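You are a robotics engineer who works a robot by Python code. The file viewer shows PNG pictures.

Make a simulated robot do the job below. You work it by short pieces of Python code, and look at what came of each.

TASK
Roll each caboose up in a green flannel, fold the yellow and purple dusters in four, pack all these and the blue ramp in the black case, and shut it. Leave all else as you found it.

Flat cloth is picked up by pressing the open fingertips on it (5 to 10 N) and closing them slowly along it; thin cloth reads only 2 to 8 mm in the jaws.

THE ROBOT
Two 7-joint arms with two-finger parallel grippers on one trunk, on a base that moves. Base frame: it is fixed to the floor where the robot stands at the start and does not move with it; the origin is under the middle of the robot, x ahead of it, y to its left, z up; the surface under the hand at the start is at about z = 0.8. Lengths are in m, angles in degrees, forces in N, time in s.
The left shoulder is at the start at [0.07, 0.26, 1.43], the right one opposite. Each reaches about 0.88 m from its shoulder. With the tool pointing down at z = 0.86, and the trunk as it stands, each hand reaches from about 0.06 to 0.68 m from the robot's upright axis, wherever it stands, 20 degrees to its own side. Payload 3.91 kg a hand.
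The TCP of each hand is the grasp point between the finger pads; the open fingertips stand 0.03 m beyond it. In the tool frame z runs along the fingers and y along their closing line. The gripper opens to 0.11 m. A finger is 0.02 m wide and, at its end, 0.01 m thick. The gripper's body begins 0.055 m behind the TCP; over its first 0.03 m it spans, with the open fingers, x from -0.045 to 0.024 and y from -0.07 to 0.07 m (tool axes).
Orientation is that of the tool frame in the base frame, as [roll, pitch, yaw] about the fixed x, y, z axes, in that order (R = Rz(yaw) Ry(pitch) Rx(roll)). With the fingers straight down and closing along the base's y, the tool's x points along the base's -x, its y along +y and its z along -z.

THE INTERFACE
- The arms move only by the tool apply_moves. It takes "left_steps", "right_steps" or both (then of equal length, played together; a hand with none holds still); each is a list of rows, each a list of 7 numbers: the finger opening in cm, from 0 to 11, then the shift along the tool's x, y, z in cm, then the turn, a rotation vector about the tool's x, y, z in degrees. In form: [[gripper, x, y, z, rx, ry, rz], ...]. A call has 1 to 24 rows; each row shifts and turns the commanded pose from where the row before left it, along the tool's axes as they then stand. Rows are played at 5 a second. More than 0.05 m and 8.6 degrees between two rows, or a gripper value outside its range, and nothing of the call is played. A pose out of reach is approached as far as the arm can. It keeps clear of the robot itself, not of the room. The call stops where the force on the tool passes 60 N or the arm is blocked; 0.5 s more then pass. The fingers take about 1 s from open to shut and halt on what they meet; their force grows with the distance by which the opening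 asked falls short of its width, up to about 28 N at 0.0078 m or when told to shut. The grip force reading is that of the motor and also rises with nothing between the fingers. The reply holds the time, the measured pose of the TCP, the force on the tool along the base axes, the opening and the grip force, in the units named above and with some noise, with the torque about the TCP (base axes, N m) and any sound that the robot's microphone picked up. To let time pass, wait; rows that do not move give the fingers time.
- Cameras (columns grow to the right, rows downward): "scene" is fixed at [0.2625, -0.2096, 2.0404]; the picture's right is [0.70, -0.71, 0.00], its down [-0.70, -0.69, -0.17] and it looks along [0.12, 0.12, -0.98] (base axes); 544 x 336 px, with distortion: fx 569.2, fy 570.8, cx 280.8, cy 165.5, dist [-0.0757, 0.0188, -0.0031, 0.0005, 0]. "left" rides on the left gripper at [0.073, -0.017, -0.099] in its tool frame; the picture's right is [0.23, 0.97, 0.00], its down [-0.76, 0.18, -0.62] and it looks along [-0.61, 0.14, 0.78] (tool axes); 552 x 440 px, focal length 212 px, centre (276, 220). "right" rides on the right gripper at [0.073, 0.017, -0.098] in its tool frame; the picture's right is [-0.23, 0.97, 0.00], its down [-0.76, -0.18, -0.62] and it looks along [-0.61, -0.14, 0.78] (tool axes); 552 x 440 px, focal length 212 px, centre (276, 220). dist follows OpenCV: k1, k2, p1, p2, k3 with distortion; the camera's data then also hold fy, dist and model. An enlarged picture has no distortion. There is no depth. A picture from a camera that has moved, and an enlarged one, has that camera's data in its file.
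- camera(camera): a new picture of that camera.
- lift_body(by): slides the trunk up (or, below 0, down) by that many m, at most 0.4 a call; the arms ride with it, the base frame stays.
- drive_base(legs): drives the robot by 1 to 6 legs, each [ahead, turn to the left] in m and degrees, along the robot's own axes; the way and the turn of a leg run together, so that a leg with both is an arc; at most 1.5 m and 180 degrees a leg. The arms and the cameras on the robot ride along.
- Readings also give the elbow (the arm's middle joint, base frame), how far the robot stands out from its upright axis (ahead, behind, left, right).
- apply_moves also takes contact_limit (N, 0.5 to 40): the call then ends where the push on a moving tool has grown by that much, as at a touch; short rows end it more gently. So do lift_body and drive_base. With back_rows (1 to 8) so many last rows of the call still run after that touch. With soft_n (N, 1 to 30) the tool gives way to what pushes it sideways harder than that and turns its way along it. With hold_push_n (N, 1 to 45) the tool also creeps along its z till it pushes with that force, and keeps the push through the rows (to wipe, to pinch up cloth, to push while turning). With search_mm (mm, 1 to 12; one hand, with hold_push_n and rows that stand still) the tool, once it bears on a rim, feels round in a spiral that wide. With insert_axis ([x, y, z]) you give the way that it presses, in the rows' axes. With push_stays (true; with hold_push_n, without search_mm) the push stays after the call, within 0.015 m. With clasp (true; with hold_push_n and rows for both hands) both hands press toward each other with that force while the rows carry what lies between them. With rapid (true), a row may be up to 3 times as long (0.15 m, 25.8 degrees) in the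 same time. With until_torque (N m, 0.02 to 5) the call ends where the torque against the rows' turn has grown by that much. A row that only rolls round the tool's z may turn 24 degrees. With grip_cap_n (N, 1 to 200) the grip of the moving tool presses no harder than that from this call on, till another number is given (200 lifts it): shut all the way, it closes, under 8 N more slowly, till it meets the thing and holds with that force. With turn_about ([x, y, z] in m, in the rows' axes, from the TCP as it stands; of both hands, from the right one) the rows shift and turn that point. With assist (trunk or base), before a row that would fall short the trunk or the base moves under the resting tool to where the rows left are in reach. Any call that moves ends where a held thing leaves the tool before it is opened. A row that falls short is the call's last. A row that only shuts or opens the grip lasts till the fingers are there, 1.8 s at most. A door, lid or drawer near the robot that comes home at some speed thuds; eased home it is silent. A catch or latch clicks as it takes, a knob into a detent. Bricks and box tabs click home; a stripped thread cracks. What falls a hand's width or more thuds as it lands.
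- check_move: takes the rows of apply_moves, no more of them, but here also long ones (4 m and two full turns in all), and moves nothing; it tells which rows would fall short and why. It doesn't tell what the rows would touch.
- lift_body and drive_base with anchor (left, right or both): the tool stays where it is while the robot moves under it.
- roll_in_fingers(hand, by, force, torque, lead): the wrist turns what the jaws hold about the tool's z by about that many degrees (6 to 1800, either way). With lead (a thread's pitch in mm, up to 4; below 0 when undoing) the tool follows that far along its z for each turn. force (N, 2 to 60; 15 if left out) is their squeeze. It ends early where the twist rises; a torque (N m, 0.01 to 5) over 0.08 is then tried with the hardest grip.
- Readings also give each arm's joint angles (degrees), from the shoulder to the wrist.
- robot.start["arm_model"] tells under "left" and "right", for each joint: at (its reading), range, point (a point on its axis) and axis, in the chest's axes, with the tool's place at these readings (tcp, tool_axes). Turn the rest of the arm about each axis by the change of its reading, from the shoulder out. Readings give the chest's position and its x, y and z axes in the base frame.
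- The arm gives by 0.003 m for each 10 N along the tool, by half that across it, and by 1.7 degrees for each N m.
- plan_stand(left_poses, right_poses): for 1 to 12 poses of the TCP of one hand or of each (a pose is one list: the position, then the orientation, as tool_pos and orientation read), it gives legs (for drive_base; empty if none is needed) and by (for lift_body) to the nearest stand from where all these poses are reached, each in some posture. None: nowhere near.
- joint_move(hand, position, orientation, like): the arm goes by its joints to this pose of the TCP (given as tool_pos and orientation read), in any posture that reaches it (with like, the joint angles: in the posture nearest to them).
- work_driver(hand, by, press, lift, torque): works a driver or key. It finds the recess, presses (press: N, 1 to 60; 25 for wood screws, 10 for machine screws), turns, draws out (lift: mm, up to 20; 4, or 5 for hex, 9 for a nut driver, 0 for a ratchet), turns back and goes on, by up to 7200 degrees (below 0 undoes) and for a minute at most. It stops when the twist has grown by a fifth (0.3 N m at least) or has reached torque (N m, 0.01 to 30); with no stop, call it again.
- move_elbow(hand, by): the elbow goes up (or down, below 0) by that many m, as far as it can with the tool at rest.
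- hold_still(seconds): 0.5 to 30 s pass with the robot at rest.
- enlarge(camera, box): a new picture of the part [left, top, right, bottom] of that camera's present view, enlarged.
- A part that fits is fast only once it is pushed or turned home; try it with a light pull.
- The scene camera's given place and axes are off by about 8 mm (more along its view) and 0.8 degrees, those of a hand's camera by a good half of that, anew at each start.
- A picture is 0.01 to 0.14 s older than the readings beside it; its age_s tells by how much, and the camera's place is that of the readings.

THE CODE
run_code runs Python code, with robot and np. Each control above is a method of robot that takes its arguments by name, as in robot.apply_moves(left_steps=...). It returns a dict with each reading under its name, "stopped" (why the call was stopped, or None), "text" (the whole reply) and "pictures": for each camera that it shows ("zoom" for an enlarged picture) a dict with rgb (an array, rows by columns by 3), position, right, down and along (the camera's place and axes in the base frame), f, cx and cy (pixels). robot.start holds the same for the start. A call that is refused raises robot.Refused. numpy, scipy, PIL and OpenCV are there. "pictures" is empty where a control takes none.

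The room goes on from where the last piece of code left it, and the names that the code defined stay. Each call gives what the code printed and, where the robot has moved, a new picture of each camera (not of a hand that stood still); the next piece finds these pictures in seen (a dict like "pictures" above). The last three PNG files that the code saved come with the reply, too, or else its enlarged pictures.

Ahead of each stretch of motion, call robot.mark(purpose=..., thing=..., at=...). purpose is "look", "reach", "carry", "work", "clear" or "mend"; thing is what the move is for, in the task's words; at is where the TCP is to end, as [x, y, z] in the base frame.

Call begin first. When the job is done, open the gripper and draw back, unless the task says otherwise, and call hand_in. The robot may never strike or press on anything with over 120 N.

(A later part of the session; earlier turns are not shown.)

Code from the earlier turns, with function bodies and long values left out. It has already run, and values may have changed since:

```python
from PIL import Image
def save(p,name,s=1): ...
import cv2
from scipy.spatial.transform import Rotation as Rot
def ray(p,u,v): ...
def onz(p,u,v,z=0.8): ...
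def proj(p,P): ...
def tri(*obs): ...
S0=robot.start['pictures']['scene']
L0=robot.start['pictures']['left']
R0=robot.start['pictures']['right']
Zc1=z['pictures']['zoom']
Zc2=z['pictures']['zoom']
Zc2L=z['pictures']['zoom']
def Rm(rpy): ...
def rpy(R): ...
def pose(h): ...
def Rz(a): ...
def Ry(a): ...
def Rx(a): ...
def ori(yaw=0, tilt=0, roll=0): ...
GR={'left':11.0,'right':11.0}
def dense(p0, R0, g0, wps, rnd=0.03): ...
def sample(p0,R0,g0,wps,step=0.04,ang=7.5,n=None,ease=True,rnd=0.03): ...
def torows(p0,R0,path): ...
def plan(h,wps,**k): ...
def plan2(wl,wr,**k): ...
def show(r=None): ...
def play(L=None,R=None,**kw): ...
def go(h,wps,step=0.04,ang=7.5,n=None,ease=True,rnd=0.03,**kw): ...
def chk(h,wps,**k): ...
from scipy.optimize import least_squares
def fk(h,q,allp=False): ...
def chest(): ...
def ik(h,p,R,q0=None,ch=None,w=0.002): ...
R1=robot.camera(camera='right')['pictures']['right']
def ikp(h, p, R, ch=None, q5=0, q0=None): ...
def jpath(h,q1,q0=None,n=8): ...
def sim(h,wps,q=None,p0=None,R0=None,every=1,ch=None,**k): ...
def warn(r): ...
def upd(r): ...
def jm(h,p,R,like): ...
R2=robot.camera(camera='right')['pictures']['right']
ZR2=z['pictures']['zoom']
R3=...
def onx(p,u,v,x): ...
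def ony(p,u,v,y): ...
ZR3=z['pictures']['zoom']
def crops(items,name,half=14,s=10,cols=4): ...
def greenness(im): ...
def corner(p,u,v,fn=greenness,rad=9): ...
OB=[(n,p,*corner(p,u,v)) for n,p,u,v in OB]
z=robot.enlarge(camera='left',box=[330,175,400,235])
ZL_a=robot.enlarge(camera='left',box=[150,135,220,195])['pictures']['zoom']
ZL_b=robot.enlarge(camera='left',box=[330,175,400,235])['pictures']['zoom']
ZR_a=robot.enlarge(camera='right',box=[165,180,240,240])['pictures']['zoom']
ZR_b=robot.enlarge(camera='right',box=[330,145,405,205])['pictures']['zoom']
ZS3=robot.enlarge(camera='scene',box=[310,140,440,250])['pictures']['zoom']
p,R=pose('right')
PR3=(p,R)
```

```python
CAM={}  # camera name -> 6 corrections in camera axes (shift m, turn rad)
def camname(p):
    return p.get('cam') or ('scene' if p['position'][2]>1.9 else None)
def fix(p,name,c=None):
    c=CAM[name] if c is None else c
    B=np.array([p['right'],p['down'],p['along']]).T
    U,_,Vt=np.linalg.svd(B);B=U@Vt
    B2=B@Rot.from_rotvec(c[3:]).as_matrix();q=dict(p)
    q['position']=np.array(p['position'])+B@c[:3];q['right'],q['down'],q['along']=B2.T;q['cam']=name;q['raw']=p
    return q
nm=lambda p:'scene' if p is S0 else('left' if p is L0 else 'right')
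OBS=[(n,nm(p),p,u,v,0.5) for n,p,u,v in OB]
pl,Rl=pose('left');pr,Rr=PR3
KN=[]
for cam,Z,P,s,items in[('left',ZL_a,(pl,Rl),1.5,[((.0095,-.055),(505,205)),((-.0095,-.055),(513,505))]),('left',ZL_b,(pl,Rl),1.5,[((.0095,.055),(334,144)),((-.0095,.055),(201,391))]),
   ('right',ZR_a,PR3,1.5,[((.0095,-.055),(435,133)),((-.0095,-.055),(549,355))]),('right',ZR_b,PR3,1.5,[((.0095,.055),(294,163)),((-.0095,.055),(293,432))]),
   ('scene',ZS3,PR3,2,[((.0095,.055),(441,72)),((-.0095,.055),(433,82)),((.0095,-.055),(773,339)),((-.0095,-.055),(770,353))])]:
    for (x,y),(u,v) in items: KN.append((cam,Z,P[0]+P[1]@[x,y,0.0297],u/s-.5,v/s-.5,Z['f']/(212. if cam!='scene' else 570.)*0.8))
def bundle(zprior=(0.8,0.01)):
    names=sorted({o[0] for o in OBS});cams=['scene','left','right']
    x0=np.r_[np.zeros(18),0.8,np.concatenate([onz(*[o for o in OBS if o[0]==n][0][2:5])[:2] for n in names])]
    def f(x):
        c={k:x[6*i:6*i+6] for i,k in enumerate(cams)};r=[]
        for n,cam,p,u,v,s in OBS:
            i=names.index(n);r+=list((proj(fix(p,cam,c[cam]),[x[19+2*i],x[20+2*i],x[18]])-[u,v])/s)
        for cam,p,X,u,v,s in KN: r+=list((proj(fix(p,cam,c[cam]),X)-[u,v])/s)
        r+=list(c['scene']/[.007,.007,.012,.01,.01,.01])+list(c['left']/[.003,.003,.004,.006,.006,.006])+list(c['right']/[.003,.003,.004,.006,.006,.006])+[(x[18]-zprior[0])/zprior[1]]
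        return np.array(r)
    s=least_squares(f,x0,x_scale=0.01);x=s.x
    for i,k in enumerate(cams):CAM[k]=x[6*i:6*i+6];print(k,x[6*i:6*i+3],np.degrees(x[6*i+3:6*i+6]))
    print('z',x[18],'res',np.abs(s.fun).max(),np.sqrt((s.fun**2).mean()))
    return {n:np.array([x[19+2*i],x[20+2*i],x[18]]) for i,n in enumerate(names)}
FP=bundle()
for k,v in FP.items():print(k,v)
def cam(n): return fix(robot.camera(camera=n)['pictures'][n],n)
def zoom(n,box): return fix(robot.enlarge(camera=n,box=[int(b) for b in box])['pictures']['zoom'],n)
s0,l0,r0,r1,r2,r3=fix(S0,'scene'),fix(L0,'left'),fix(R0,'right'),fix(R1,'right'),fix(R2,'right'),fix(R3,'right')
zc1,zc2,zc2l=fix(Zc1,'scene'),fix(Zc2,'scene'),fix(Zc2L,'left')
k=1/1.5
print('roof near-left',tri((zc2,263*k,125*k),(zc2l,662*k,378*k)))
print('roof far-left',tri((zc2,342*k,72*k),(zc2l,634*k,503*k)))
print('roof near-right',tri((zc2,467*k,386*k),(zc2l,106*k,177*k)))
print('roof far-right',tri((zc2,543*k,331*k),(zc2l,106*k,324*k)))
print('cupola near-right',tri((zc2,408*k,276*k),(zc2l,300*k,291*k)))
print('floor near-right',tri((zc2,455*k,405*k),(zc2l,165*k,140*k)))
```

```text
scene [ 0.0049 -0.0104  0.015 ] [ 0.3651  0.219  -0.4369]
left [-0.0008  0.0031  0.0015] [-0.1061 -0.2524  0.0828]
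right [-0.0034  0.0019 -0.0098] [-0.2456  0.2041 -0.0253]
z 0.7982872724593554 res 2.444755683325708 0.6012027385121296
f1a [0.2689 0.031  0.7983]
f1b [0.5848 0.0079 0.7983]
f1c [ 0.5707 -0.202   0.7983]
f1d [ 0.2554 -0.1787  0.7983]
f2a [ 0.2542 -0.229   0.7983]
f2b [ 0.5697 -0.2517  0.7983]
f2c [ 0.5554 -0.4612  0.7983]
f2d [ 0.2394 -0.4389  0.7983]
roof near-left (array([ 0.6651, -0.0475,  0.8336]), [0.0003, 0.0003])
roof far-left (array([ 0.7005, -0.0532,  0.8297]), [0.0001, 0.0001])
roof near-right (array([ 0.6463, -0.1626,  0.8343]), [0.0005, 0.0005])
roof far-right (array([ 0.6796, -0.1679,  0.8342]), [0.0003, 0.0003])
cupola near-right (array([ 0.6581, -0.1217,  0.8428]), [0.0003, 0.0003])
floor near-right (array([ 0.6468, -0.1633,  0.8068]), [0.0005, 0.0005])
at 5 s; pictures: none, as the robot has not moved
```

```python
ZT=0.799
rc=np.array([onz(zc1,u*k,v*k,0.834) for u,v in[(265,135),(347,80),(541,346),(459,403)]]);print(rc)
RED=rc.mean(0);d=(rc[0]+rc[1]-rc[2]-rc[3]);print('red',RED,np.degrees(np.arctan2(d[1],d[0])))
print('rear wall',[onz(l0,u,v,ZT) for u,v in[(0,146),(125,175),(250,203)]])
print('right wall',[onz(r1,u,v,ZT) for u,v in[(0,115),(165,230)]],onz(r0,76,170,ZT))
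print('front edge',[onz(s0,u,v,ZT) for u,v in[(124,130),(182,199),(237,265)]])
print('case bottom corner',tri((s0,235.3,159.3),(r1,470,111)),onz(s0,235.3,159.3,ZT))
print('case top corner',tri((s0,220,137),(r1,530,182)))
for u,v in[(251,213),(296,0),(402,224),(430,197),(552,5)]:print('lid',onz(l0,u,v,0.91))
for tilt,P in[(50,[0.36,0.27,1.10]),(45,[0.38,0.24,1.10])]:
    w=[(P,ori(80,tilt))];q=sim('left',w,every=2);chk('left',w)
    sim('left',[([0.29,0.125,0.93],ori(84,0)),([0.29,0.125,0.835],ori(84,0))],q=q,p0=np.array(P),R0=ori(80,tilt),every=2)
```

```text
[[0.2846 0.1858 0.834 ]
 [0.318  0.18   0.834 ]
 [0.3008 0.0646 0.834 ]
 [0.2675 0.0701 0.834 ]]
red [0.2927 0.1252 0.834 ] 81.56982700171106
rear wall [array([ 0.7362, -0.42  ,  0.799 ]), array([ 0.7468, -0.2214,  0.799 ]), array([0.7571, 0.0169, 0.799 ])]
right wall [array([ 0.2536, -0.4815,  0.799 ]), array([ 0.5306, -0.4901,  0.799 ])] [ 0.204 -0.473  0.799]
front edge [array([0.2491, 0.2545, 0.799 ]), array([0.2351, 0.0506, 0.799 ]), array([ 0.2208, -0.1352,  0.799 ])]
case bottom corner (array([0.3779, 0.0316, 0.7996]), [0.0008, 0.0008]) [0.3785 0.0312 0.799 ]
case top corner (array([0.3869, 0.0578, 0.9067]), [0.0104, 0.0104])
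lid [0.6976 0.0206 0.91  ]
lid [0.4697 0.024  0.91  ]
lid [0.6664 0.2508 0.91  ]
lid [0.6139 0.2603 0.91  ]
lid [0.425  0.2343 0.91  ]
1 [0.566 0.042 1.066] [  34.  -13.  -22.   80.    0. -115.   28.] 0.0035 0.4 el [0.3  0.16 1.14]
2 [0.549 0.06  1.068] [  31.   -9.  -26.   87.    0. -115.   36.] 0.0118 1.5 el [0.29 0.19 1.13]
3 [0.533 0.078 1.071] [  29.   -5.  -30.   93.    0. -115.   44.] 0.019 2.7 el [0.28 0.21 1.11]
4 [0.516 0.097 1.074] [  27.   -0.  -34.   98.    0. -115.   52.] 0.0259 4.0 el [0.26 0.24 1.11]
5 [0.5   0.115 1.077] [  26.    4.  -38.  103.    0. -115.   60.] 0.0328 5.4 el [0.26 0.27 1.1 ]
6 [0.483 0.133 1.079] [  25.    9.  -42.  107.    0. -115.   69.] 0.04 6.8 el [0.25 0.3  1.1 ]
7 [0.467 0.152 1.082] [  24.   14.  -45.  111.    0. -115.   77.] 0.0476 8.4 el [0.24 0.33 1.1 ]
8 [0.45  0.17  1.085] [  23.   19.  -48.  115.    0. -115.   86.] 0.0556 10.1 el [0.23 0.36 1.1 ]
9 [0.434 0.188 1.088] [  23.   24.  -51.  118.    0. -115.   94.] 0.0639 11.8 el [0.22 0.39 1.11]
10 [0.417 0.207 1.09 ] [  22.   29.  -53.  121.    0. -115.  102.] 0.0725 13.6 el [0.22 0.42 1.12]
11 [0.401 0.225 1.093] [  21.   33.  -55.  123.   -0. -115.  110.] 0.081 15.4 el [0.2  0.45 1.13]
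12 [0.384 0.243 1.096] [  20.   38.  -56.  126.    0. -115.  117.] 0.0894 17.1 el [0.19 0.47 1.14]
13 [0.367 0.262 1.099] [  18.   42.  -56.  128.   -0. -115.  124.] 0.0975 18.8 el [0.18 0.5  1.15]
14 [0.36 0.27 1.1 ] [  16.   44.  -56.  129.   -0. -115.  127.] 0.101 19.5 el [0.17 0.51 1.16]
14 left hand would fall short: row 1, 2, 3, 4, 5, 6, 7, 8, 9, 11 (row 1: joint 6 at its end (1 is at the shoulder); short by 0.006 m and 2.0 degrees; another posture of the arm reaches the last pose; with assist the robot looks for a place from which the rows are in reach)
1 [0.355 0.259 1.087] [  14.   41.  -54.  128.   -0. -115.  128.] 0.0948 18.3 el [0.16 0.49 1.14]
2 [0.345 0.24  1.064] [  10.   36.  -52.  127.   -0. -115.  128.] 0.0821 15.8 el [0.15 0.46 1.12]
3 [0.336 0.22  1.041] [   7.   31.  -49.  126.   -0. -115.  128.] 0.0678 13.0 el [0.13 0.44 1.1 ]
4 [0.326 0.2   1.018] [   4.   26.  -47.  125.    0. -115.  128.] 0.0519 9.9 el [0.12 0.41 1.08]
5 [0.317 0.181 0.995] [   1.   21.  -44.  124.    0. -115.  127.] 0.0348 6.6 el [0.1  0.37 1.07]
6 [0.307 0.161 0.972] [  -2.   16.  -40.  123.    0. -115.  124.] 0.0167 3.2 el [0.08 0.34 1.06]
7 [0.298 0.141 0.949] [  -4.   11.  -38.  122.    3. -114.  120.] 0.0 0.0 el [0.07 0.32 1.05]
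9 [0.29  0.125 0.888] [ -10.    8.  -34.  113.    6. -100.  113.] 0.0 0.0 el [0.03 0.3  1.05]
11 [0.29  0.125 0.835] [-10.   7. -33. 103.   6. -90. 112.] 0.0 0.0 el [0.03 0.29 1.05]
1 [0.567 0.041 1.066] [  34.  -13.  -22.   80.    0. -115.   28.] 0.0031 0.3 el [0.3  0.16 1.14]
2 [0.552 0.057 1.068] [  32.  -10.  -25.   86.    0. -115.   36.] 0.0109 1.3 el [0.29 0.18 1.13]
3 [0.537 0.073 1.071] [  30.   -6.  -29.   91.    0. -115.   43.] 0.018 2.5 el [0.28 0.2  1.12]
4 [0.522 0.089 1.074] [  28.   -2.  -33.   96.    0. -115.   52.] 0.0248 3.7 el [0.27 0.23 1.11]
5 [0.507 0.105 1.077] [  26.    2.  -37.  100.    0. -115.   60.] 0.0316 5.0 el [0.26 0.25 1.1 ]
6 [0.492 0.121 1.079] [  25.    6.  -40.  104.    0. -115.   68.] 0.0388 6.4 el [0.25 0.28 1.1 ]
7 [0.477 0.137 1.082] [  25.   10.  -43.  108.    0. -115.   76.] 0.0463 8.0 el [0.25 0.31 1.1 ]
8 [0.462 0.153 1.085] [  24.   15.  -46.  111.    0. -115.   84.] 0.0543 9.6 el [0.24 0.34 1.1 ]
9 [0.447 0.169 1.088] [  23.   19.  -48.  114.    0. -115.   92.] 0.0625 11.3 el [0.23 0.36 1.1 ]
10 [0.432 0.185 1.09 ] [  22.   23.  -50.  117.    0. -115.  100.] 0.071 13.1 el [0.22 0.39 1.11]
11 [0.417 0.201 1.093] [  21.   27.  -52.  119.    0. -115.  107.] 0.0796 14.8 el [0.21 0.41 1.11]
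12 [0.402 0.217 1.096] [  20.   31.  -53.  122.    0. -115.  114.] 0.0881 16.6 el [0.2  0.44 1.12]
13 [0.387 0.233 1.099] [  18.   35.  -53.  124.   -0. -115.  121.] 0.0964 18.4 el [0.19 0.46 1.13]
14 [0.38 0.24 1.1 ] [  18.   37.  -53.  125.    0. -115.  124.] 0.1001 19.1 el [0.18 0.47 1.13]
14 left hand would fall short: row 1, 2, 3, 4, 5, 6, 7, 8, 9, 10, 12 (row 1: joint 6 at its end (1 is at the shoulder); short by 0.005 m and 1.0 degrees; another posture of the arm reaches the last pose; with assist the robot looks for a place from which the rows are in reach)
1 [0.372 0.23  1.086] [  15.   34.  -52.  125.    0. -115.  125.] 0.0926 17.7 el [0.17 0.45 1.12]
2 [0.358 0.212 1.059] [  11.   30.  -49.  124.    0. -115.  126.] 0.0774 14.8 el [0.15 0.43 1.1 ]
3 [0.344 0.195 1.033] [   7.   25.  -47.  124.    0. -115.  126.] 0.0603 11.5 el [0.13 0.4  1.08]
4 [0.331 0.177 1.007] [   3.   20.  -44.  123.    0. -115.  126.] 0.0417 7.9 el [0.11 0.37 1.07]
5 [0.317 0.159 0.98 ] [  -1.   15.  -41.  123.    0. -115.  124.] 0.0219 4.1 el [0.09 0.34 1.06]
7 [0.292 0.128 0.924] [  -9.    7.  -32.  119.    3. -107.  114.] 0.0 0.0 el [0.03 0.29 1.05]
9 [0.29  0.125 0.852] [-11.   7. -32. 106.   3. -93. 114.] 0.0 0.0 el [0.03 0.29 1.05]
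at 5 s; pictures: scene
```

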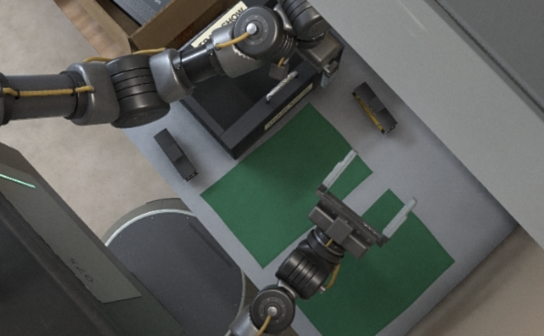

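```python
def oz(yaw,tilt=0,az=0): return ori(az,tilt)@Rz(az-yaw)
def params(R):
    # yaw, tilt vector (tx,ty) such that R = oz(yaw,|t|,atan2(ty,tx))
    z=R[:,2];tilt=np.degrees(np.arccos(np.clip(-z[2],-1,1)));az=np.degrees(np.arctan2(z[1],z[0]))
    M=ori(az,tilt).T@R;yaw=az-np.degrees(np.arctan2(M[1,0],M[0,0]));yaw=(yaw+180)%360-180
    return yaw,tilt*np.cos(np.radians(az)),tilt*np.sin(np.radians(az))
def ozv(yaw,tx=0,ty=0): return oz(yaw,np.hypot(tx,ty),np.degrees(np.arctan2(ty,tx)))
def keypath(p0,R0,g0,keys,step=0.04,ang=7.5,n=None,ease=True,rnd=0.035):
    # keys: (pos, yaw, tx, ty, grip); corners rounded; returns [(p,R,g)]
    y0,tx,ty=params(R0);y0=y0+360*round((keys[0][1]-y0)/360)
    K=np.array([np.r_[p0,y0,tx,ty,g0]]+[np.r_[k[0],k[1:]] for k in keys],float)
    def dist(a,b):
        an=np.degrees(np.linalg.norm(Rot.from_matrix(ozv(*a[3:6]).T@ozv(*b[3:6])).as_rotvec()))
        return max(np.linalg.norm(a[:3]-b[:3])/step,an/ang,abs(a[6]-b[6])/2.5)
    pts=[K[0]]
    for i in range(1,len(K)):
        if i<len(K)-1 and rnd>0:
            l0=np.linalg.norm(K[i,:3]-K[i-1,:3]);l1=np.linalg.norm(K[i+1,:3]-K[i,:3])
            A=K[i]+(K[i-1]-K[i])*min(.5,rnd/max(l0,1e-6));B=K[i]+(K[i+1]-K[i])*min(.5,rnd/max(l1,1e-6))
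            s=pts[-1];pts+=[s+(A-s)*u for u in np.linspace(0,1,13)[1:]]
            pts+=[(1-u)**2*A+2*u*(1-u)*K[i]+u*u*B for u in np.linspace(0,1,9)[1:]]
        else:
            s=pts[-1];pts+=[s+(K[i]-s)*u for u in np.linspace(0,1,13)[1:]]
    pts=np.array(pts);c=np.r_[0,np.cumsum([dist(a,b)+1e-6 for a,b in zip(pts[:-1],pts[1:])])];T=c[-1]
    if n is None:n=max(1,int(np.ceil(T+(1.0 if ease and T>2 else 0)-1e-3)))
    w=np.ones(n)
    if ease and n>3:w[0]=.55;w[-1]=.45
    out=[]
    for t in np.cumsum(w)/w.sum()*T:
        v=np.array([np.interp(t,c,pts[:,j]) for j in range(7)]);out.append((v[:3],ozv(*v[3:6]),v[6]))
    return out
def kp(h,keys,**k): return keypath(*pose(h),GR[h],keys,**k)
def kp2(kl,kr,**k):
    n=max(len(kp('left',kl,**k)),len(kp('right',kr,**k)));return kp('left',kl,n=n,**k),kp('right',kr,n=n,**k)
def simp(h,path,q=None,ch=None,verbose=False):
    E=[];Q=[];worst=0
    for i,(a,B,g) in enumerate(path):
        q,e,ea,pts=ik(h,a,B,q,ch=ch);E.append(pts[3]);Q.append(q);worst=max(worst,e)
        if verbose:print(i+1,a.round(3),q.round(0),round(e,4),'el',pts[3].round(2))
    E=np.array(E);Q=np.array(Q)
    print(h,len(path),'rows; err',round(worst,4),'elbow min',E.min(0).round(2),'max',E.max(0).round(2),'j5',Q[:,4].min().round(),Q[:,4].max().round(),'j6',Q[:,5].min().round(),'end q',q.round())
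    return q,worst,E
def rws(h,path): return torows(*pose(h),path)
def chkp(L=None,R=None):
    a={}
    for h,P in(('left',L),('right',R)):
        if P is not None:
            if len(P)>24:P=[P[int(round(i))] for i in np.linspace(0,len(P)-1,24)]
            a[h+'_steps']=rws(h,P)
    t=robot.check_move(**a)['text'];print('check:',t);return 'fall short' not in t
WALLY=-0.375
def run(L=None,R=None,check=True,**kw):
    ok=True
    if check:
        if L is not None:simp('left',L)
        if R is not None:
            q,e,E=simp('right',R)
            if E[:,1].min()<WALLY:print('elbow too near the wall');ok=False
        ok=chkp(L,R) and ok
    if not ok:raise RuntimeError('not moved')
    r=play(L=rws('left',L) if L is not None else None,R=rws('right',R) if R is not None else None,**kw);show(r);return r
kl=[([0.40,0.10,1.03],45,14,-7,9),([0.305,0.125,0.985],75,9,-5,7),([0.293,0.125,0.90],81.6,0,0,6.5)]
kr=[([0.50,-0.27,1.04],40,55,0,9),([0.50,-0.28,0.94],80,12,0,6.5)]
PL,PR=kp2(kl,kr)
ql,_,_=simp('left',PL,verbose=True);qr,_,_=simp('right',PR,verbose=True);chkp(PL,PR)
for P in ([0.37,-0.085,0.84],[0.275,-0.075,0.83],[0.565,-0.095,0.83]):
    for h in('left','right'):
        q,e,ea,pts=ikp(h,P,oz(86));print(h,P,q.round(),round(e,3),pts[3].round(2))
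```

```text
1 [0.565 0.036 1.062] [  34.  -14.  -20.   80.    1. -115.   27.] 0.0009 el [0.3  0.16 1.14]
2 [0.546 0.043 1.058] [  30.  -13.  -21.   86.    0. -115.   32.] 0.004 el [0.28 0.17 1.13]
3 [0.527 0.05  1.055] [  26.  -11.  -22.   92.    0. -115.   37.] 0.0054 el [0.26 0.17 1.11]
4 [0.508 0.058 1.051] [  22.  -10.  -23.   98.    0. -115.   42.] 0.0056 el [0.24 0.18 1.1 ]
5 [0.49  0.065 1.047] [  19.   -9.  -23.  103.    0. -115.   47.] 0.0046 el [0.22 0.19 1.09]
6 [0.471 0.072 1.044] [  15.   -7.  -24.  108.    0. -115.   52.] 0.0028 el [0.2  0.2  1.08]
7 [0.452 0.08  1.04 ] [  12.   -6.  -24.  113.    0. -115.   56.] 0.0002 el [0.18 0.21 1.07]
8 [0.433 0.087 1.036] [   9.   -4.  -25.  117.    1. -114.   61.] 0.0 el [0.15 0.22 1.06]
9 [0.415 0.094 1.032] [   5.   -2.  -26.  121.    2. -113.   66.] 0.0 el [0.13 0.23 1.06]
10 [0.397 0.1   1.027] [   3.   -0.  -27.  124.    2. -111.   72.] 0.0 el [0.11 0.24 1.05]
11 [0.38  0.105 1.02 ] [   0.    1.  -28.  126.    2. -111.   78.] 0.0 el [0.1  0.25 1.05]
12 [0.363 0.11  1.013] [  -2.    3.  -29.  127.    2. -110.   83.] 0.0 el [0.08 0.26 1.05]
13 [0.347 0.114 1.005] [  -4.    4.  -29.  128.    2. -110.   89.] 0.0 el [0.07 0.27 1.05]
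14 [0.332 0.118 0.997] [  -6.    5.  -30.  129.    2. -109.   95.] 0.0 el [0.05 0.28 1.05]
15 [0.317 0.122 0.986] [  -8.    7.  -31.  129.    2. -108.  101.] 0.0 el [0.04 0.29 1.05]
16 [0.304 0.125 0.966] [ -10.    8.  -32.  127.    3. -106.  106.] 0.0 el [0.03 0.29 1.05]
17 [0.299 0.125 0.939] [ -10.    8.  -32.  122.    3. -105.  109.] 0.0 el [0.03 0.29 1.05]
18 [0.295 0.125 0.912] [ -10.    7.  -32.  117.    3. -103.  111.] 0.0 el [0.03 0.29 1.05]
19 [0.293 0.125 0.9  ] [ -10.    7.  -33.  114.    4. -102.  111.] 0.0 el [0.03 0.29 1.05]
left 19 rows; err 0.0056 elbow min [0.03 0.16 1.05] max [0.3  0.29 1.14] j5 0.0 4.0 j6 -115.0 end q [ -10.    7.  -33.  114.    4. -102.  111.]
1 [ 0.475 -0.225  1.12 ] [-17.   2.  -6. 111.   1.  17.  -2.] 0.0 el [-0.01 -0.27  1.06]
2 [ 0.478 -0.23   1.112] [-17.   3.  -6. 114.   2.  10.  -5.] 0.0 el [-0.01 -0.27  1.06]
3 [ 0.481 -0.235  1.103] [-18.   3.  -5. 116.   2.   2.  -9.] 0.0 el [-0.02 -0.28  1.06]
4 [ 0.483 -0.239  1.095] [-18.   4.  -5. 118.   3.  -7. -12.] 0.0 el [-0.01 -0.28  1.06]
5 [ 0.486 -0.244  1.086] [-17.   5.  -5. 119.   3. -15. -15.] 0.0 el [-0.01 -0.29  1.06]
6 [ 0.488 -0.249  1.077] [-16.   5.  -5. 121.   3. -23. -19.] 0.0 el [-0.   -0.29  1.06]
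7 [ 0.491 -0.254  1.069] [-15.   6.  -5. 122.   3. -32. -22.] 0.0 el [ 0.   -0.3   1.06]
8 [ 0.494 -0.258  1.06 ] [-13.   7.  -5. 122.   3. -40. -25.] 0.0 el [ 0.02 -0.3   1.06]
9 [ 0.496 -0.262  1.05 ] [-11.   8.  -6. 122.   3. -48. -28.] 0.0 el [ 0.03 -0.31  1.06]
10 [ 0.497 -0.266  1.041] [ -9.   9.  -6. 122.   2. -55. -30.] 0.0 el [ 0.04 -0.32  1.06]
11 [ 0.499 -0.269  1.03 ] [ -7.  11.  -6. 121.  -1. -62. -30.] 0.0 el [ 0.06 -0.33  1.06]
12 [ 0.5   -0.272  1.019] [ -4.  11.  -4. 119.  -9. -68. -29.] 0.0 el [ 0.07 -0.33  1.06]
13 [ 0.5   -0.273  1.007] [ -2.   6.   2. 117. -21. -73. -30.] 0.0 el [ 0.09 -0.3   1.05]
14 [ 0.5   -0.275  0.995] [  0.   1.   8. 115. -29. -78. -36.] 0.0 el [ 0.1  -0.27  1.05]
15 [ 0.5   -0.276  0.982] [  3.  -2.  12. 111. -33. -83. -42.] 0.0 el [ 0.12 -0.25  1.05]
16 [ 0.5   -0.277  0.97 ] [  5.  -4.  15. 108. -36. -88. -47.] 0.0 el [ 0.13 -0.24  1.06]
17 [ 0.5   -0.278  0.958] [  8.  -5.  16. 104. -38. -92. -52.] 0.0 el [ 0.15 -0.24  1.06]
18 [ 0.5   -0.279  0.946] [ 10.  -5.  17. 100. -40. -95. -56.] 0.0 el [ 0.17 -0.24  1.06]
19 [ 0.5  -0.28  0.94] [ 11.  -5.  18.  97. -40. -97. -58.] 0.0 el [ 0.17 -0.24  1.07]
right 19 rows; err 0.0 elbow min [-0.02 -0.33  1.05] max [ 0.17 -0.24  1.07] j5 -40.0 3.0 j6 -97.0 end q [ 11.  -5.  18.  97. -40. -97. -58.]
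check: left hand would fall short: row 2, 3, 4, 5, 6, 7, 8, 9, 10, 11, 12, 13, 14 (row 2: joint 6 at its end (1 is at the shoulder); short by 0.014 m and 3.0 degrees; another posture of the arm reaches the last pose; with assist the robot looks for a place from which the rows are in reach)
left [0.37, -0.085, 0.84] [ 12. -14. -47.  67.   0. -86. 135.] 0.0 [0.17 0.15 1.08]
right [0.37, -0.085, 0.84] [  1.  -0. -30.  91.  -0. -92. -56.] 0.0 [ 0.1  -0.24  1.05]
left [0.275, -0.075, 0.83] [  4.  -7. -58.  80.   0. -88. 145.] 0.0 [0.11 0.19 1.06]
right [0.275, -0.075, 0.83] [ -7.   6. -42. 100.  -0. -90. -44.] 0.0 [ 0.05 -0.28  1.05]
left [0.565, -0.095, 0.83] [ 43. -23. -31.  18. -13. -61. 136.] 0.037 [0.32 0.1  1.2 ]
right [0.565, -0.095, 0.83] [ 31. -10. -16.  43.  -0. -75. -68.] 0.0 [ 0.29 -0.19  1.13]
at 5 s; pictures: scene
```

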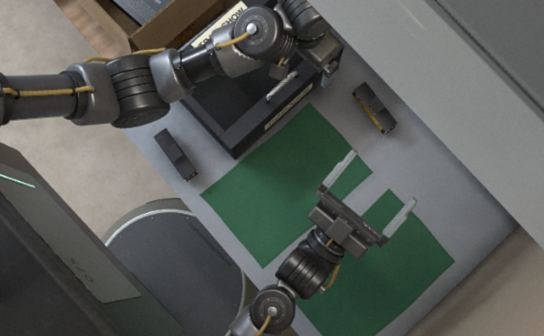

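```python
kl=[([0.53,0.055,1.035],15,9,-4,10.5),([0.40,0.10,1.01],45,17,-8,9),([0.305,0.125,0.97],75,9,-5,7),([0.293,0.125,0.895],81.6,0,0,6.5)]
kr=[([0.50,-0.27,1.04],40,55,0,9),([0.50,-0.28,0.94],80,12,0,6.5)]
PL,PR=kp2(kl,kr)
robot.mark(purpose='reach',thing='cabooses',at=[0.293,0.125,0.895])
run(PL,PR)
L1=cam('left');save(L1,'a.png',2);S1=cam('scene');save(S1,'b.png',2.5)
```

```text
left 19 rows; err 0.0 elbow min [0.06 0.17 1.06] max [0.3  0.34 1.14] j5 10.0 27.0 j6 -114.0 end q [  -5.   13.  -45.  113.   27. -102.  102.]
right 19 rows; err 0.0 elbow min [-0.02 -0.33  1.05] max [ 0.17 -0.24  1.07] j5 -40.0 3.0 j6 -97.0 end q [ 11.  -5.  18.  97. -40. -97. -58.]
check: every row is in reach
left [0.2921, 0.1253, 0.8949] [-179.8, 0.0, -98.4] F [0.0, 0.2, 0.2] w 0.066 gf 0.0 el [0.061, 0.323, 1.056] q [-4.6, 12.8, -45.7, 113.3, 27.5, -101.9, 101.4]
right [0.5017, -0.28, 0.9401] [-168.1, 2.3, -99.3] F [0.0, -0.2, 0.3] w 0.066 gf 0.0 el [0.186, -0.23, 1.07] q [13.6, -6.4, 23.1, 95.4, -54.6, -97.5, -49.2]
t 9.6 base [-0.0022, 0.0004, 0.1] chest [-0.0004, -0.0002, 1.4299] out [0.55, 0.28, 0.39, 0.38]
at 10 s; pictures: scene, right, left, a.png, b.png
```

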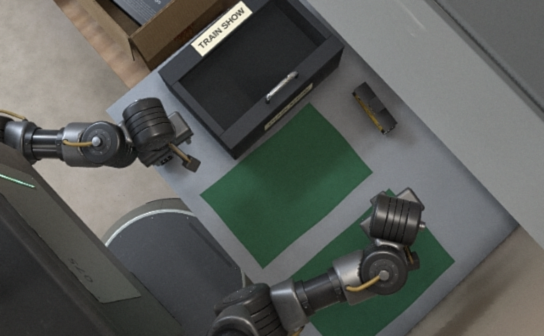

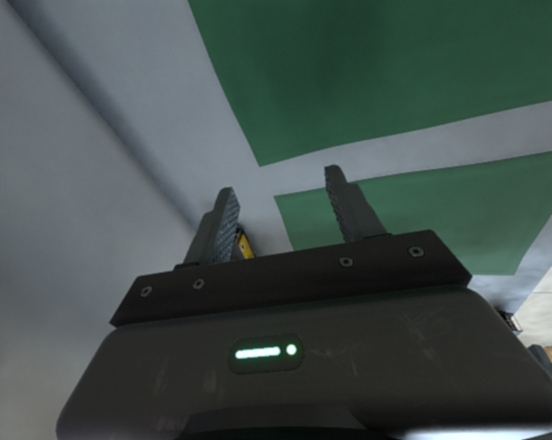

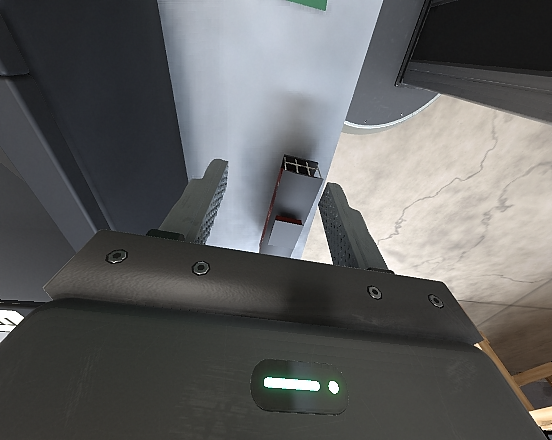

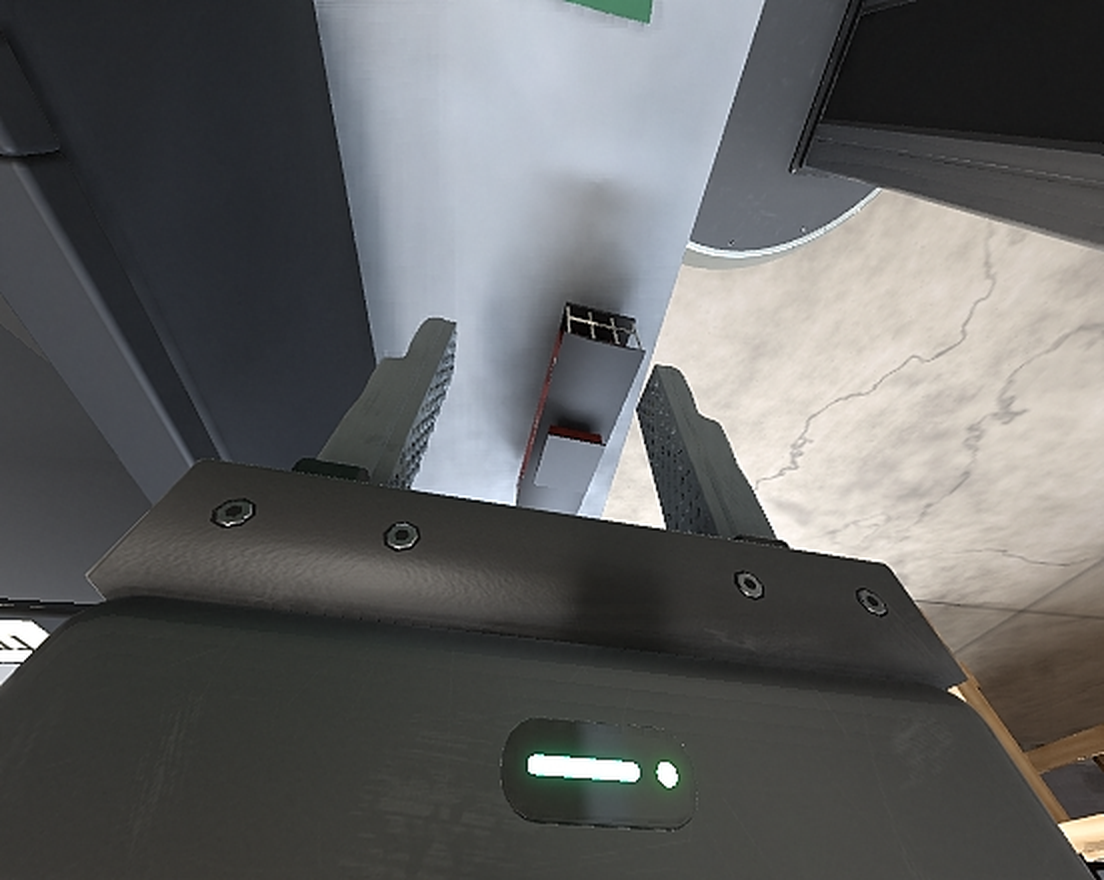

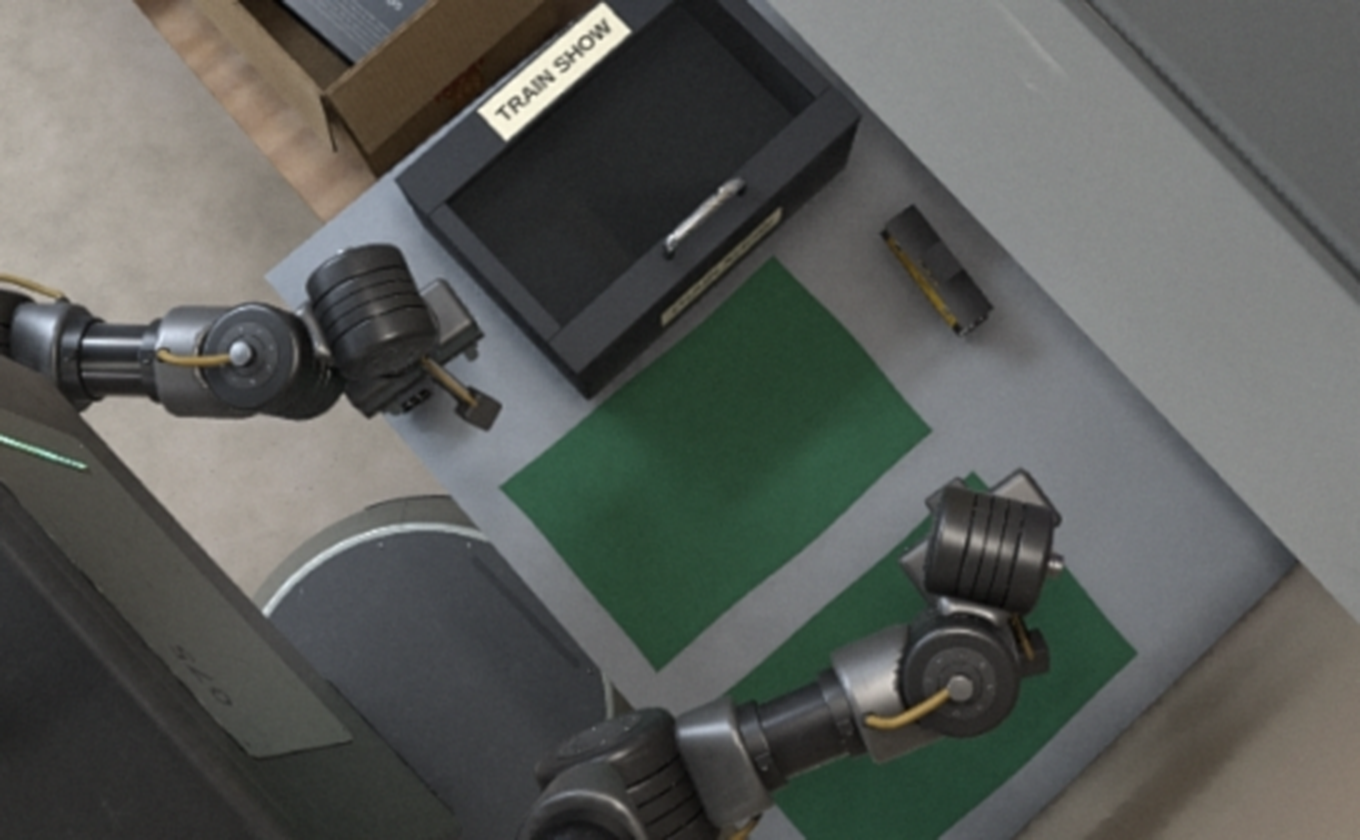

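```python
print(onz(L1,282,167,0.834),onz(L1,321.5,174.5,0.834),tri((L1,282,167),(zc1,541*k,346*k)),tri((L1,321.5,174.5),(zc1,459*k,403*k)))
def flan(a,b,c,d):
    near=(FP[a]+FP[d])/2;far=(FP[b]+FP[c])/2;u=(far-near);L=np.linalg.norm(u);u/=L
    return near,far,u,np.degrees(np.arctan2(u[1],u[0])),L
F1=flan('f1a','f1b','f1c','f1d');F2=flan('f2a','f2b','f2c','f2d');print(F1,F2)
C1=F1[1]-F1[2]*0.118;C2=F2[1]-F2[2]*0.118;print(C1,C2)
g=np.array([0.2927,0.1252,0.836])
path=keypath(g,oz(81.6),3,[([0.293,0.12,0.885],81.6,0,0,3),([0.30,-0.02,0.89],84,0,0,3),([C1[0],C1[1],0.885],85.8,0,0,3),([C1[0],C1[1],0.84],85.8,0,0,3)])
simp('left',path,verbose=True)
chkp(L=path)
for u,v in[(159,72),(237,147),(344,47),(220,137)]:print(onz(S1,u,v,0.905))
```

```text
[0.2893 0.128  0.834 ] [0.2565 0.1319 0.834 ] (array([0.3003, 0.0086, 1.0917]), [0.0054, 0.0054]) (array([0.2808, 0.0531, 0.9681]), [0.0183, 0.0183])
(array([ 0.2622, -0.0739,  0.7983]), array([ 0.5778, -0.097 ,  0.7983]), array([ 0.9973, -0.0732,  0.    ]), np.float64(-4.1988497043311135), np.float64(0.31645072138983005)) (array([ 0.2468, -0.334 ,  0.7983]), array([ 0.5626, -0.3565,  0.7983]), array([ 0.9975, -0.0711,  0.    ]), np.float64(-4.079258138526782), np.float64(0.316562831648801))
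[ 0.4601 -0.0884  0.7983] [ 0.4449 -0.3481  0.7983]
1 [0.293 0.123 0.857] [ -7.   9. -42. 106.  27. -95.  97.] 0.0 el [0.05 0.3  1.05]
2 [0.294 0.101 0.884] [  -3.   10.  -48.  109.   26. -100.  105.] 0.0 el [0.07 0.31 1.05]
3 [0.296 0.063 0.887] [   0.    8.  -53.  106.   26. -101.  110.] 0.0 el [0.09 0.29 1.05]
4 [0.298 0.024 0.888] [   3.    4.  -57.  102.   26. -101.  115.] 0.0 el [0.11 0.26 1.05]
5 [ 0.306 -0.012  0.889] [   6.   -0.  -59.   97.   26. -101.  117.] 0.0 el [0.12 0.23 1.06]
6 [ 0.336 -0.035  0.889] [  8.  -5. -56.  90.  25. -99. 116.] 0.0 el [0.14 0.2  1.06]
7 [ 0.371 -0.05   0.888] [ 11. -10. -52.  82.  24. -97. 113.] 0.0 el [0.16 0.17 1.07]
8 [ 0.406 -0.065  0.887] [ 15. -14. -47.  73.  22. -94. 112.] 0.0 el [0.18 0.14 1.09]
9 [ 0.441 -0.08   0.884] [ 19. -19. -42.  63.  20. -90. 111.] 0.0 el [0.21 0.12 1.11]
10 [ 0.46  -0.088  0.857] [ 23. -22. -37.  50.  17. -81. 112.] 0.0 el [0.23 0.1  1.12]
11 [ 0.46  -0.088  0.84 ] [ 24. -23. -36.  45.  14. -77. 114.] 0.0 el [0.23 0.1  1.13]
left 11 rows; err 0.0 elbow min [0.05 0.1  1.05] max [0.23 0.31 1.13] j5 14.0 27.0 j6 -101.0 end q [ 24. -23. -36.  45.  14. -77. 114.]
check: left hand would fall short: row 7, 8, 9, 10, 11 (row 7: the arm would meet the robot's body; short by 0.023 m and 0.0 degrees; the last pose is in reach with the trunk moved by -0.2 m; with assist the robot looks for a place from which the rows are in reach)
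[0.386  0.2547 0.905 ]
[0.3896 0.0265 0.905 ]
[0.6965 0.0208 0.905 ]
[0.3797 0.0656 0.905 ]
at 10 s; pictures: scene
```

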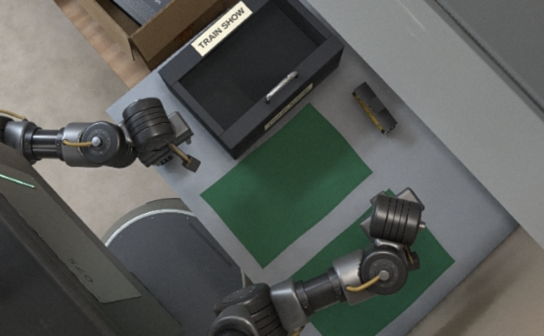

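```python
print(onz(L1,325.5,11.5,ZT),FP['f1a'])
Z=zoom('left',[230,140,360,270]);save(Z,'a.png',2)
Z2=zoom('scene',[110,90,230,190]);save(Z2,'b.png',2)
```

```text
[0.2693 0.0335 0.799 ] [0.2689 0.031  0.7983]
at 10 s; pictures: a.png, b.png
```

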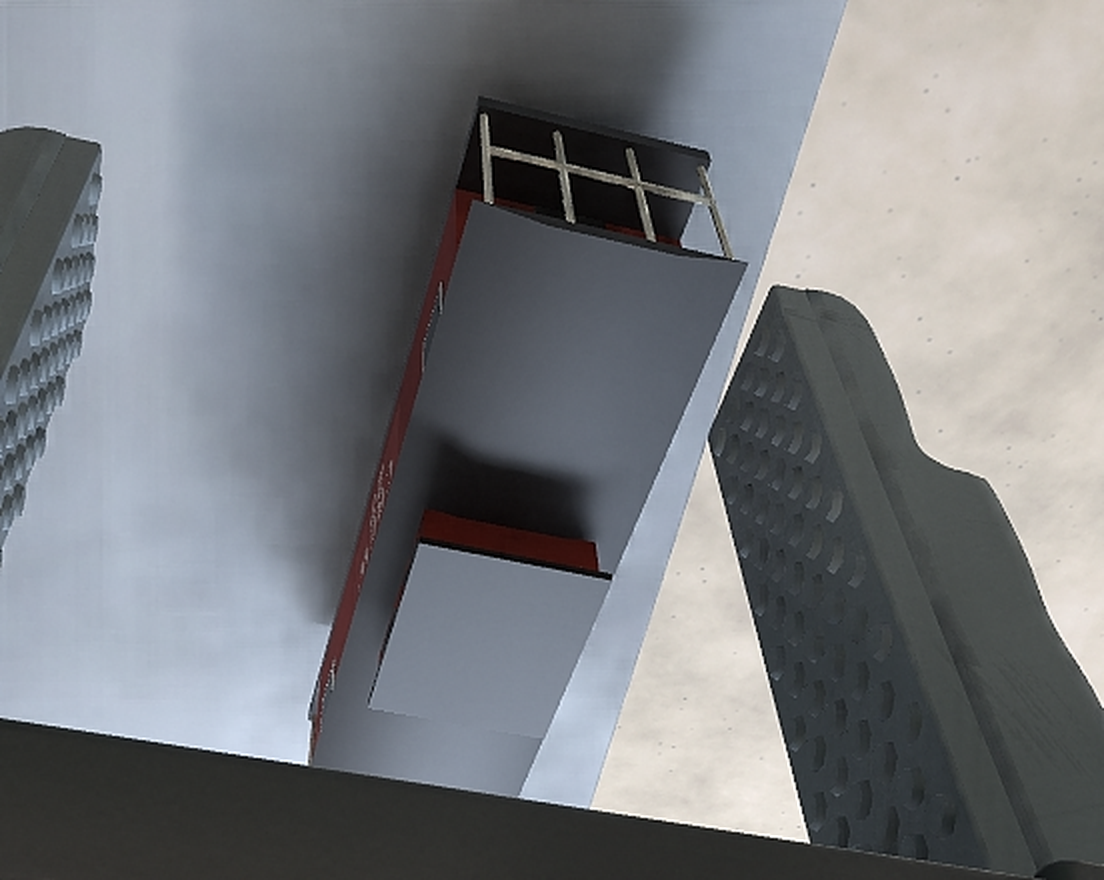

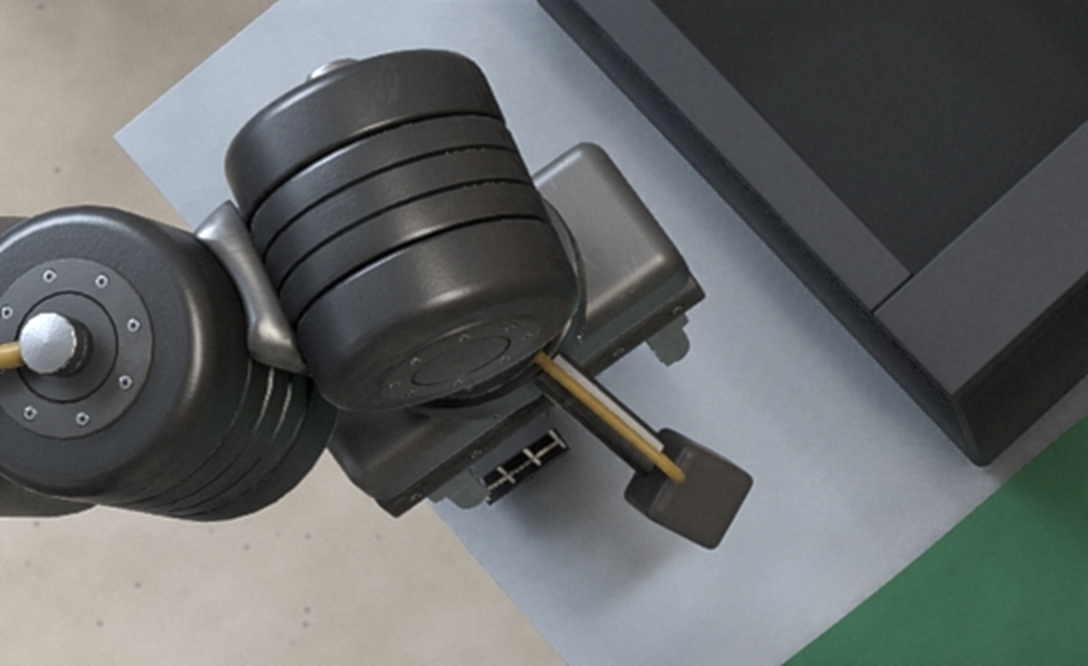

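```python
a=np.array([onz(Z,u/2,v/2,0.834) for u,v in[(471,201),(748,263),(312,762),(521,795)]]);print(a)
print(tri((Z,478/2,97/2),(Z2,569/2,447/2)),tri((Z,711/2,152/2),(Z2,492/2,505/2)))
d=(a[2]-a[0])/np.linalg.norm(a[2]-a[0])+(a[3]-a[1])/np.linalg.norm(a[3]-a[1]);d/=np.linalg.norm(d)
RED=(a[0]+a[1])/2+d*0.0583;REDY=np.degrees(np.arctan2(d[1],d[0]));print(RED,REDY)
print('cupola',np.mean([onz(Z,u/2,v/2,0.843) for u,v in[(418,543),(611,577),(543,738),(370,707)]],0))
for dz in(0.10,0.14,0.18):
    path=keypath(*pose('left'),3,[([0.30,0.05,0.88+dz],84,8,-8,3),([C1[0],C1[1],0.875+dz],85.8,5,-5,3),([C1[0],C1[1],0.84+dz],85.8,0,0,3)])
    print(dz);simp('left',path);chkp(L=path)
```

```text
[[0.2883 0.1299 0.834 ]
 [0.2537 0.1353 0.834 ]
 [0.3042 0.229  0.834 ]
 [0.2696 0.2341 0.834 ]]
(array([0.2857, 0.1333, 0.792 ]), [0.0004, 0.0004]) (array([0.2541, 0.1333, 0.8053]), [0.0002, 0.0002])
[0.2802 0.1901 0.834 ] 80.8669824941363
cupola [0.2802 0.193  0.843 ]
0.1
left 10 rows; err 0.0 elbow min [0.07 0.11 1.06] max [0.23 0.32 1.12] j5 20.0 27.0 j6 -107.0 end q [ 23. -19. -43.  68.  20. -98. 112.]
check: left hand would fall short: row 8, 9, 10 (row 8: the arm would meet the robot's body; short by 0.028 m and 1.0 degrees; the last pose is in reach with the trunk moved by -0.1 m; with assist the robot looks for a place from which the rows are in reach)
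0.14
left 11 rows; err 0.0 elbow min [0.07 0.12 1.06] max [0.24 0.32 1.12] j5 20.0 27.0 j6 -115.0 end q [  25.  -19.  -44.   74.   20. -106.  114.]
check: left hand would fall short: row 8, 10 (row 8: the arm would meet the robot's body; short by 0.008 m and 0.0 degrees; the last pose is in reach with the trunk moved by -0.05 m; with assist the robot looks for a place from which the rows are in reach)
0.18
left 12 rows; err 0.0188 elbow min [0.06 0.11 1.05] max [0.24 0.33 1.12] j5 -0.0 27.0 j6 -115.0 end q [  25.  -20.  -38.   80.    1. -112.  127.]
check: left hand would fall short: row 4, 5, 6, 10, 12 (row 4: joint 6 at its end (1 is at the shoulder); short by 0.014 m and 1.0 degrees; another posture of the arm reaches the last pose; with assist the robot looks for a place from which the rows are in reach)
at 10 s; pictures: scene
```

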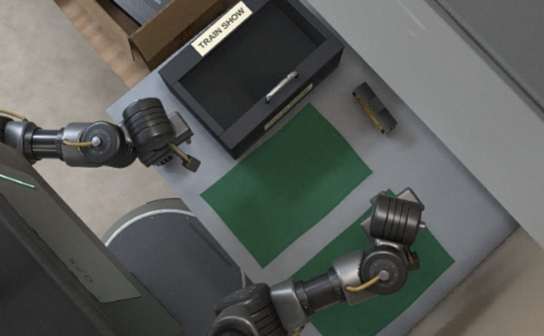

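```python
def lean(yaw,t):  # lean along the tool's x side (toward the camera side for t>0)
    az=yaw+180;return t*np.cos(np.radians(az)),t*np.sin(np.radians(az))
RED=np.array([0.2804,0.1915,0.836])
for t in(12,20,26):
    a1=lean(REDY,t);a2=lean(85.8,t)
    pa=kp('left',[([RED[0],RED[1]+0.012,0.882],REDY,*a1,6.5),(RED,REDY,*a1,6.5)])
    pb=keypath(RED,ozv(REDY,*a1),3,[([0.282,0.18,0.88],REDY,*a1,3),([0.29,-0.05,0.885],84,*a2,3),([C1[0],C1[1],0.88],85.8,*a2,3),([C1[0],C1[1],0.839],85.8,*a2,3)])
    print(t);simp('left',pa+pb);chkp(L=pa+pb)
```

```text
12
left 17 rows; err 0.0 elbow min [-0.01  0.1   1.05] max [0.21 0.31 1.11] j5 8.0 35.0 j6 -100.0 end q [ 19. -23. -22.  53.   8. -74. 106.]
check: left hand would fall short: row 12, 13, 14, 15, 16 (row 12: the arm would meet the robot's body; short by 0.036 m and 1.0 degrees; another posture of the arm reaches the last pose; with assist the robot looks for a place from which the rows are in reach)
20
left 18 rows; err 0.0 elbow min [-0.01  0.1   1.06] max [0.2  0.31 1.11] j5 -6.0 40.0 j6 -102.0 end q [ 17. -23. -12.  56.  -6. -73. 110.]
check: left hand would fall short: row 11, 12, 13, 14, 15, 16, 17, 18 (row 11: the arm would meet the robot's body; short by 0.029 m and 0.0 degrees; another posture of the arm reaches the last pose; with assist the robot looks for a place from which the rows are in reach)
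26
left 19 rows; err 0.0004 elbow min [-0.01  0.1   1.05] max [0.2  0.31 1.1 ] j5 -31.0 40.0 j6 -106.0 end q [ 17. -21.  -7.  54. -24. -69. 122.]
check: left hand would fall short: row 11, 12, 13, 14, 15, 16, 17, 18, 19 (row 11: the arm would meet the robot's body; short by 0.039 m and 1.0 degrees; another posture of the arm reaches the last pose; with assist the robot looks for a place from which the rows are in reach)
at 10 s; pictures: scene
```

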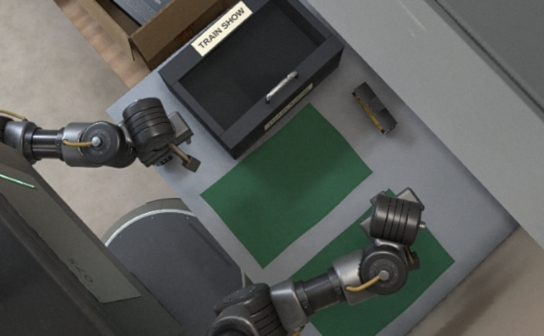

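```python
def hold(h,g,n=1,**kw):
    rows=[[g,0,0,0,0,0,0]]*n
    return play(L=rows if h in('left','both') else None,R=rows if h in('right','both') else None,**kw)
robot.mark(purpose='reach',thing='red caboose',at=list(RED))
run(L=kp('left',[([RED[0],RED[1],0.885],REDY,0,0,6.5),(RED,REDY,0,0,6.5)],step=0.028,rnd=0.025))
r=hold('left',0,1,grip_cap_n=10);show(r)
```

```text
left 5 rows; err 0.0 elbow min [-0.    0.3   1.06] max [0.05 0.33 1.06] j5 28.0 30.0 j6 -101.0 end q [-15.   8. -26. 107.  29. -90.  79.]
check: every row is in reach
left [0.2807, 0.1924, 0.8361] [-180.0, -0.1, -98.9] F [-0.1, 0.6, 0.4] w 0.066 gf 0.0 el [-0.002, 0.296, 1.059] q [-15.2, 7.5, -26.6, 106.6, 30.5, -89.6, 78.2]
right [0.5016, -0.2797, 0.9402] [-168.0, 2.3, -99.4] F [0.0, -0.2, 0.2] w 0.066 gf 0.0 el [0.186, -0.23, 1.07] q [13.5, -6.4, 23.1, 95.6, -54.5, -97.5, -49.1]
t 11.3 base [-0.0022, 0.0004, 0.1] chest [0.0001, 0.0003, 1.4299] out [0.55, 0.28, 0.36, 0.38]
  !! left_mean force: [-0.02, 0.52, 0.29]
  !! right_mean force: [-0.02, -0.2, 0.03]
left [0.2809, 0.1918, 0.8359] [-180.0, -0.1, -98.9] F [0.0, 0.4, 0.5] w 0.0341 gf 8.2 el [-0.002, 0.296, 1.059] q [-15.2, 7.5, -26.7, 106.5, 30.5, -89.6, 78.2]
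right [0.5016, -0.2799, 0.9401] [-168.0, 2.3, -99.4] F [0.1, -0.3, 0.0] w 0.066 gf 0.0 el [0.186, -0.23, 1.07] q [13.5, -6.4, 23.1, 95.6, -54.5, -97.5, -49.1]
t 14.2 base [-0.0022, 0.0004, 0.1] chest [0.0001, 0.0, 1.4299] out [0.55, 0.28, 0.36, 0.38]
at 14 s; pictures: scene, left
```

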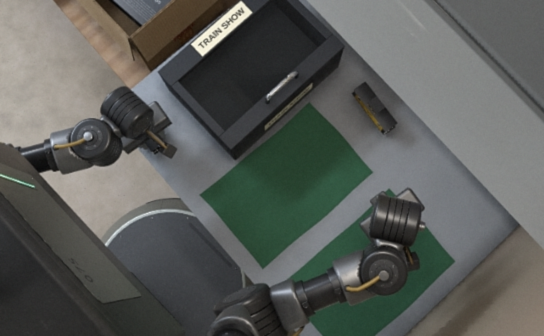

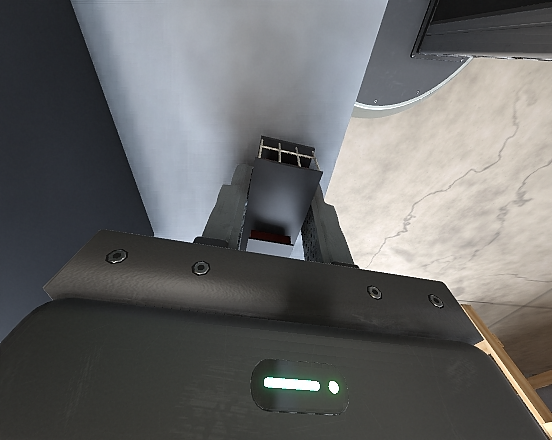

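```python
_w=warn
def warn(r):
    for l in r['text'].split('\n'):
        k=l.split(':')[0]
        if not any(k.endswith(s) or k==s for s in('clock','tool_pos','orientation','contact_force','moment','_width','gripper_force','joint angles','_elbow','trunk travel left (down, up)','robot x, y, heading','stands out','chest position','chest axes','mean force')) and 'joints allow a turn' not in l: print('  !!',l)
kl=[([0.283,0.185,0.89],81,2,0,0),([0.31,0.07,0.98],82,12,-10,0)]
kr=[([0.57,-0.16,0.995],80.2,10,0,6.2)]
PL,PR=kp2(kl,kr,step=0.035)
robot.mark(purpose='carry',thing='red caboose',at=[0.31,0.07,0.98])
run(PL,PR)
robot.mark(purpose='reach',thing='yellow caboose',at=[0.57,-0.16,0.895])
r=upd(robot.lift_body(by=-0.10));show(r)
```

```text
left 7 rows; err 0.0 elbow min [0.   0.31 1.06] max [0.09 0.34 1.06] j5 21.0 31.0 j6 -101.0 end q [  -0.   13.  -52.  127.   21. -101.  116.]
right 7 rows; err 0.0 elbow min [ 0.19 -0.23  1.07] max [ 0.26 -0.2   1.11] j5 -54.0 -48.0 j6 -104.0 end q [  26.   -9.    5.   85.  -48. -104.  -36.]
check: every row is in reach
left [0.3102, 0.0696, 0.9804] [-166.8, -7.9, -99.1] F [0.2, 0.3, -0.7] w 0.0341 gf 8.3 el [0.094, 0.327, 1.057] q [0.8, 14.0, -53.9, 126.5, 23.1, -101.7, 115.5]
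right [0.5712, -0.1598, 0.9946] [-169.9, 1.6, -100.0] F [0.0, -0.1, 0.4] w 0.0629 gf 0.1 el [0.259, -0.203, 1.106] q [25.5, -9.0, 4.4, 84.6, -47.1, -103.7, -35.5]
t 16.1 base [-0.0022, 0.0004, 0.1] chest [0.0001, 0.0004, 1.4299] out [0.62, 0.28, 0.41, 0.32]
left [0.31, 0.0695, 0.8805] [-166.8, -7.9, -99.2] F [-0.1, 0.5, -0.6] w 0.0341 gf 8.7 el [0.095, 0.328, 0.957] q [1.1, 14.1, -54.3, 126.5, 23.7, -101.8, 115.3]
right [0.5709, -0.1598, 0.8952] [-169.9, 1.7, -100.0] F [-0.4, -0.1, -0.2] w 0.0629 gf 0.0 el [0.26, -0.201, 1.007] q [25.8, -9.5, 5.6, 84.4, -49.8, -104.1, -33.8]
t 17.9 base [-0.0022, 0.0004, 0.1] chest [-0.0, 0.0004, 1.3299] out [0.62, 0.28, 0.41, 0.32]
at 18 s; pictures: scene, right, left
```

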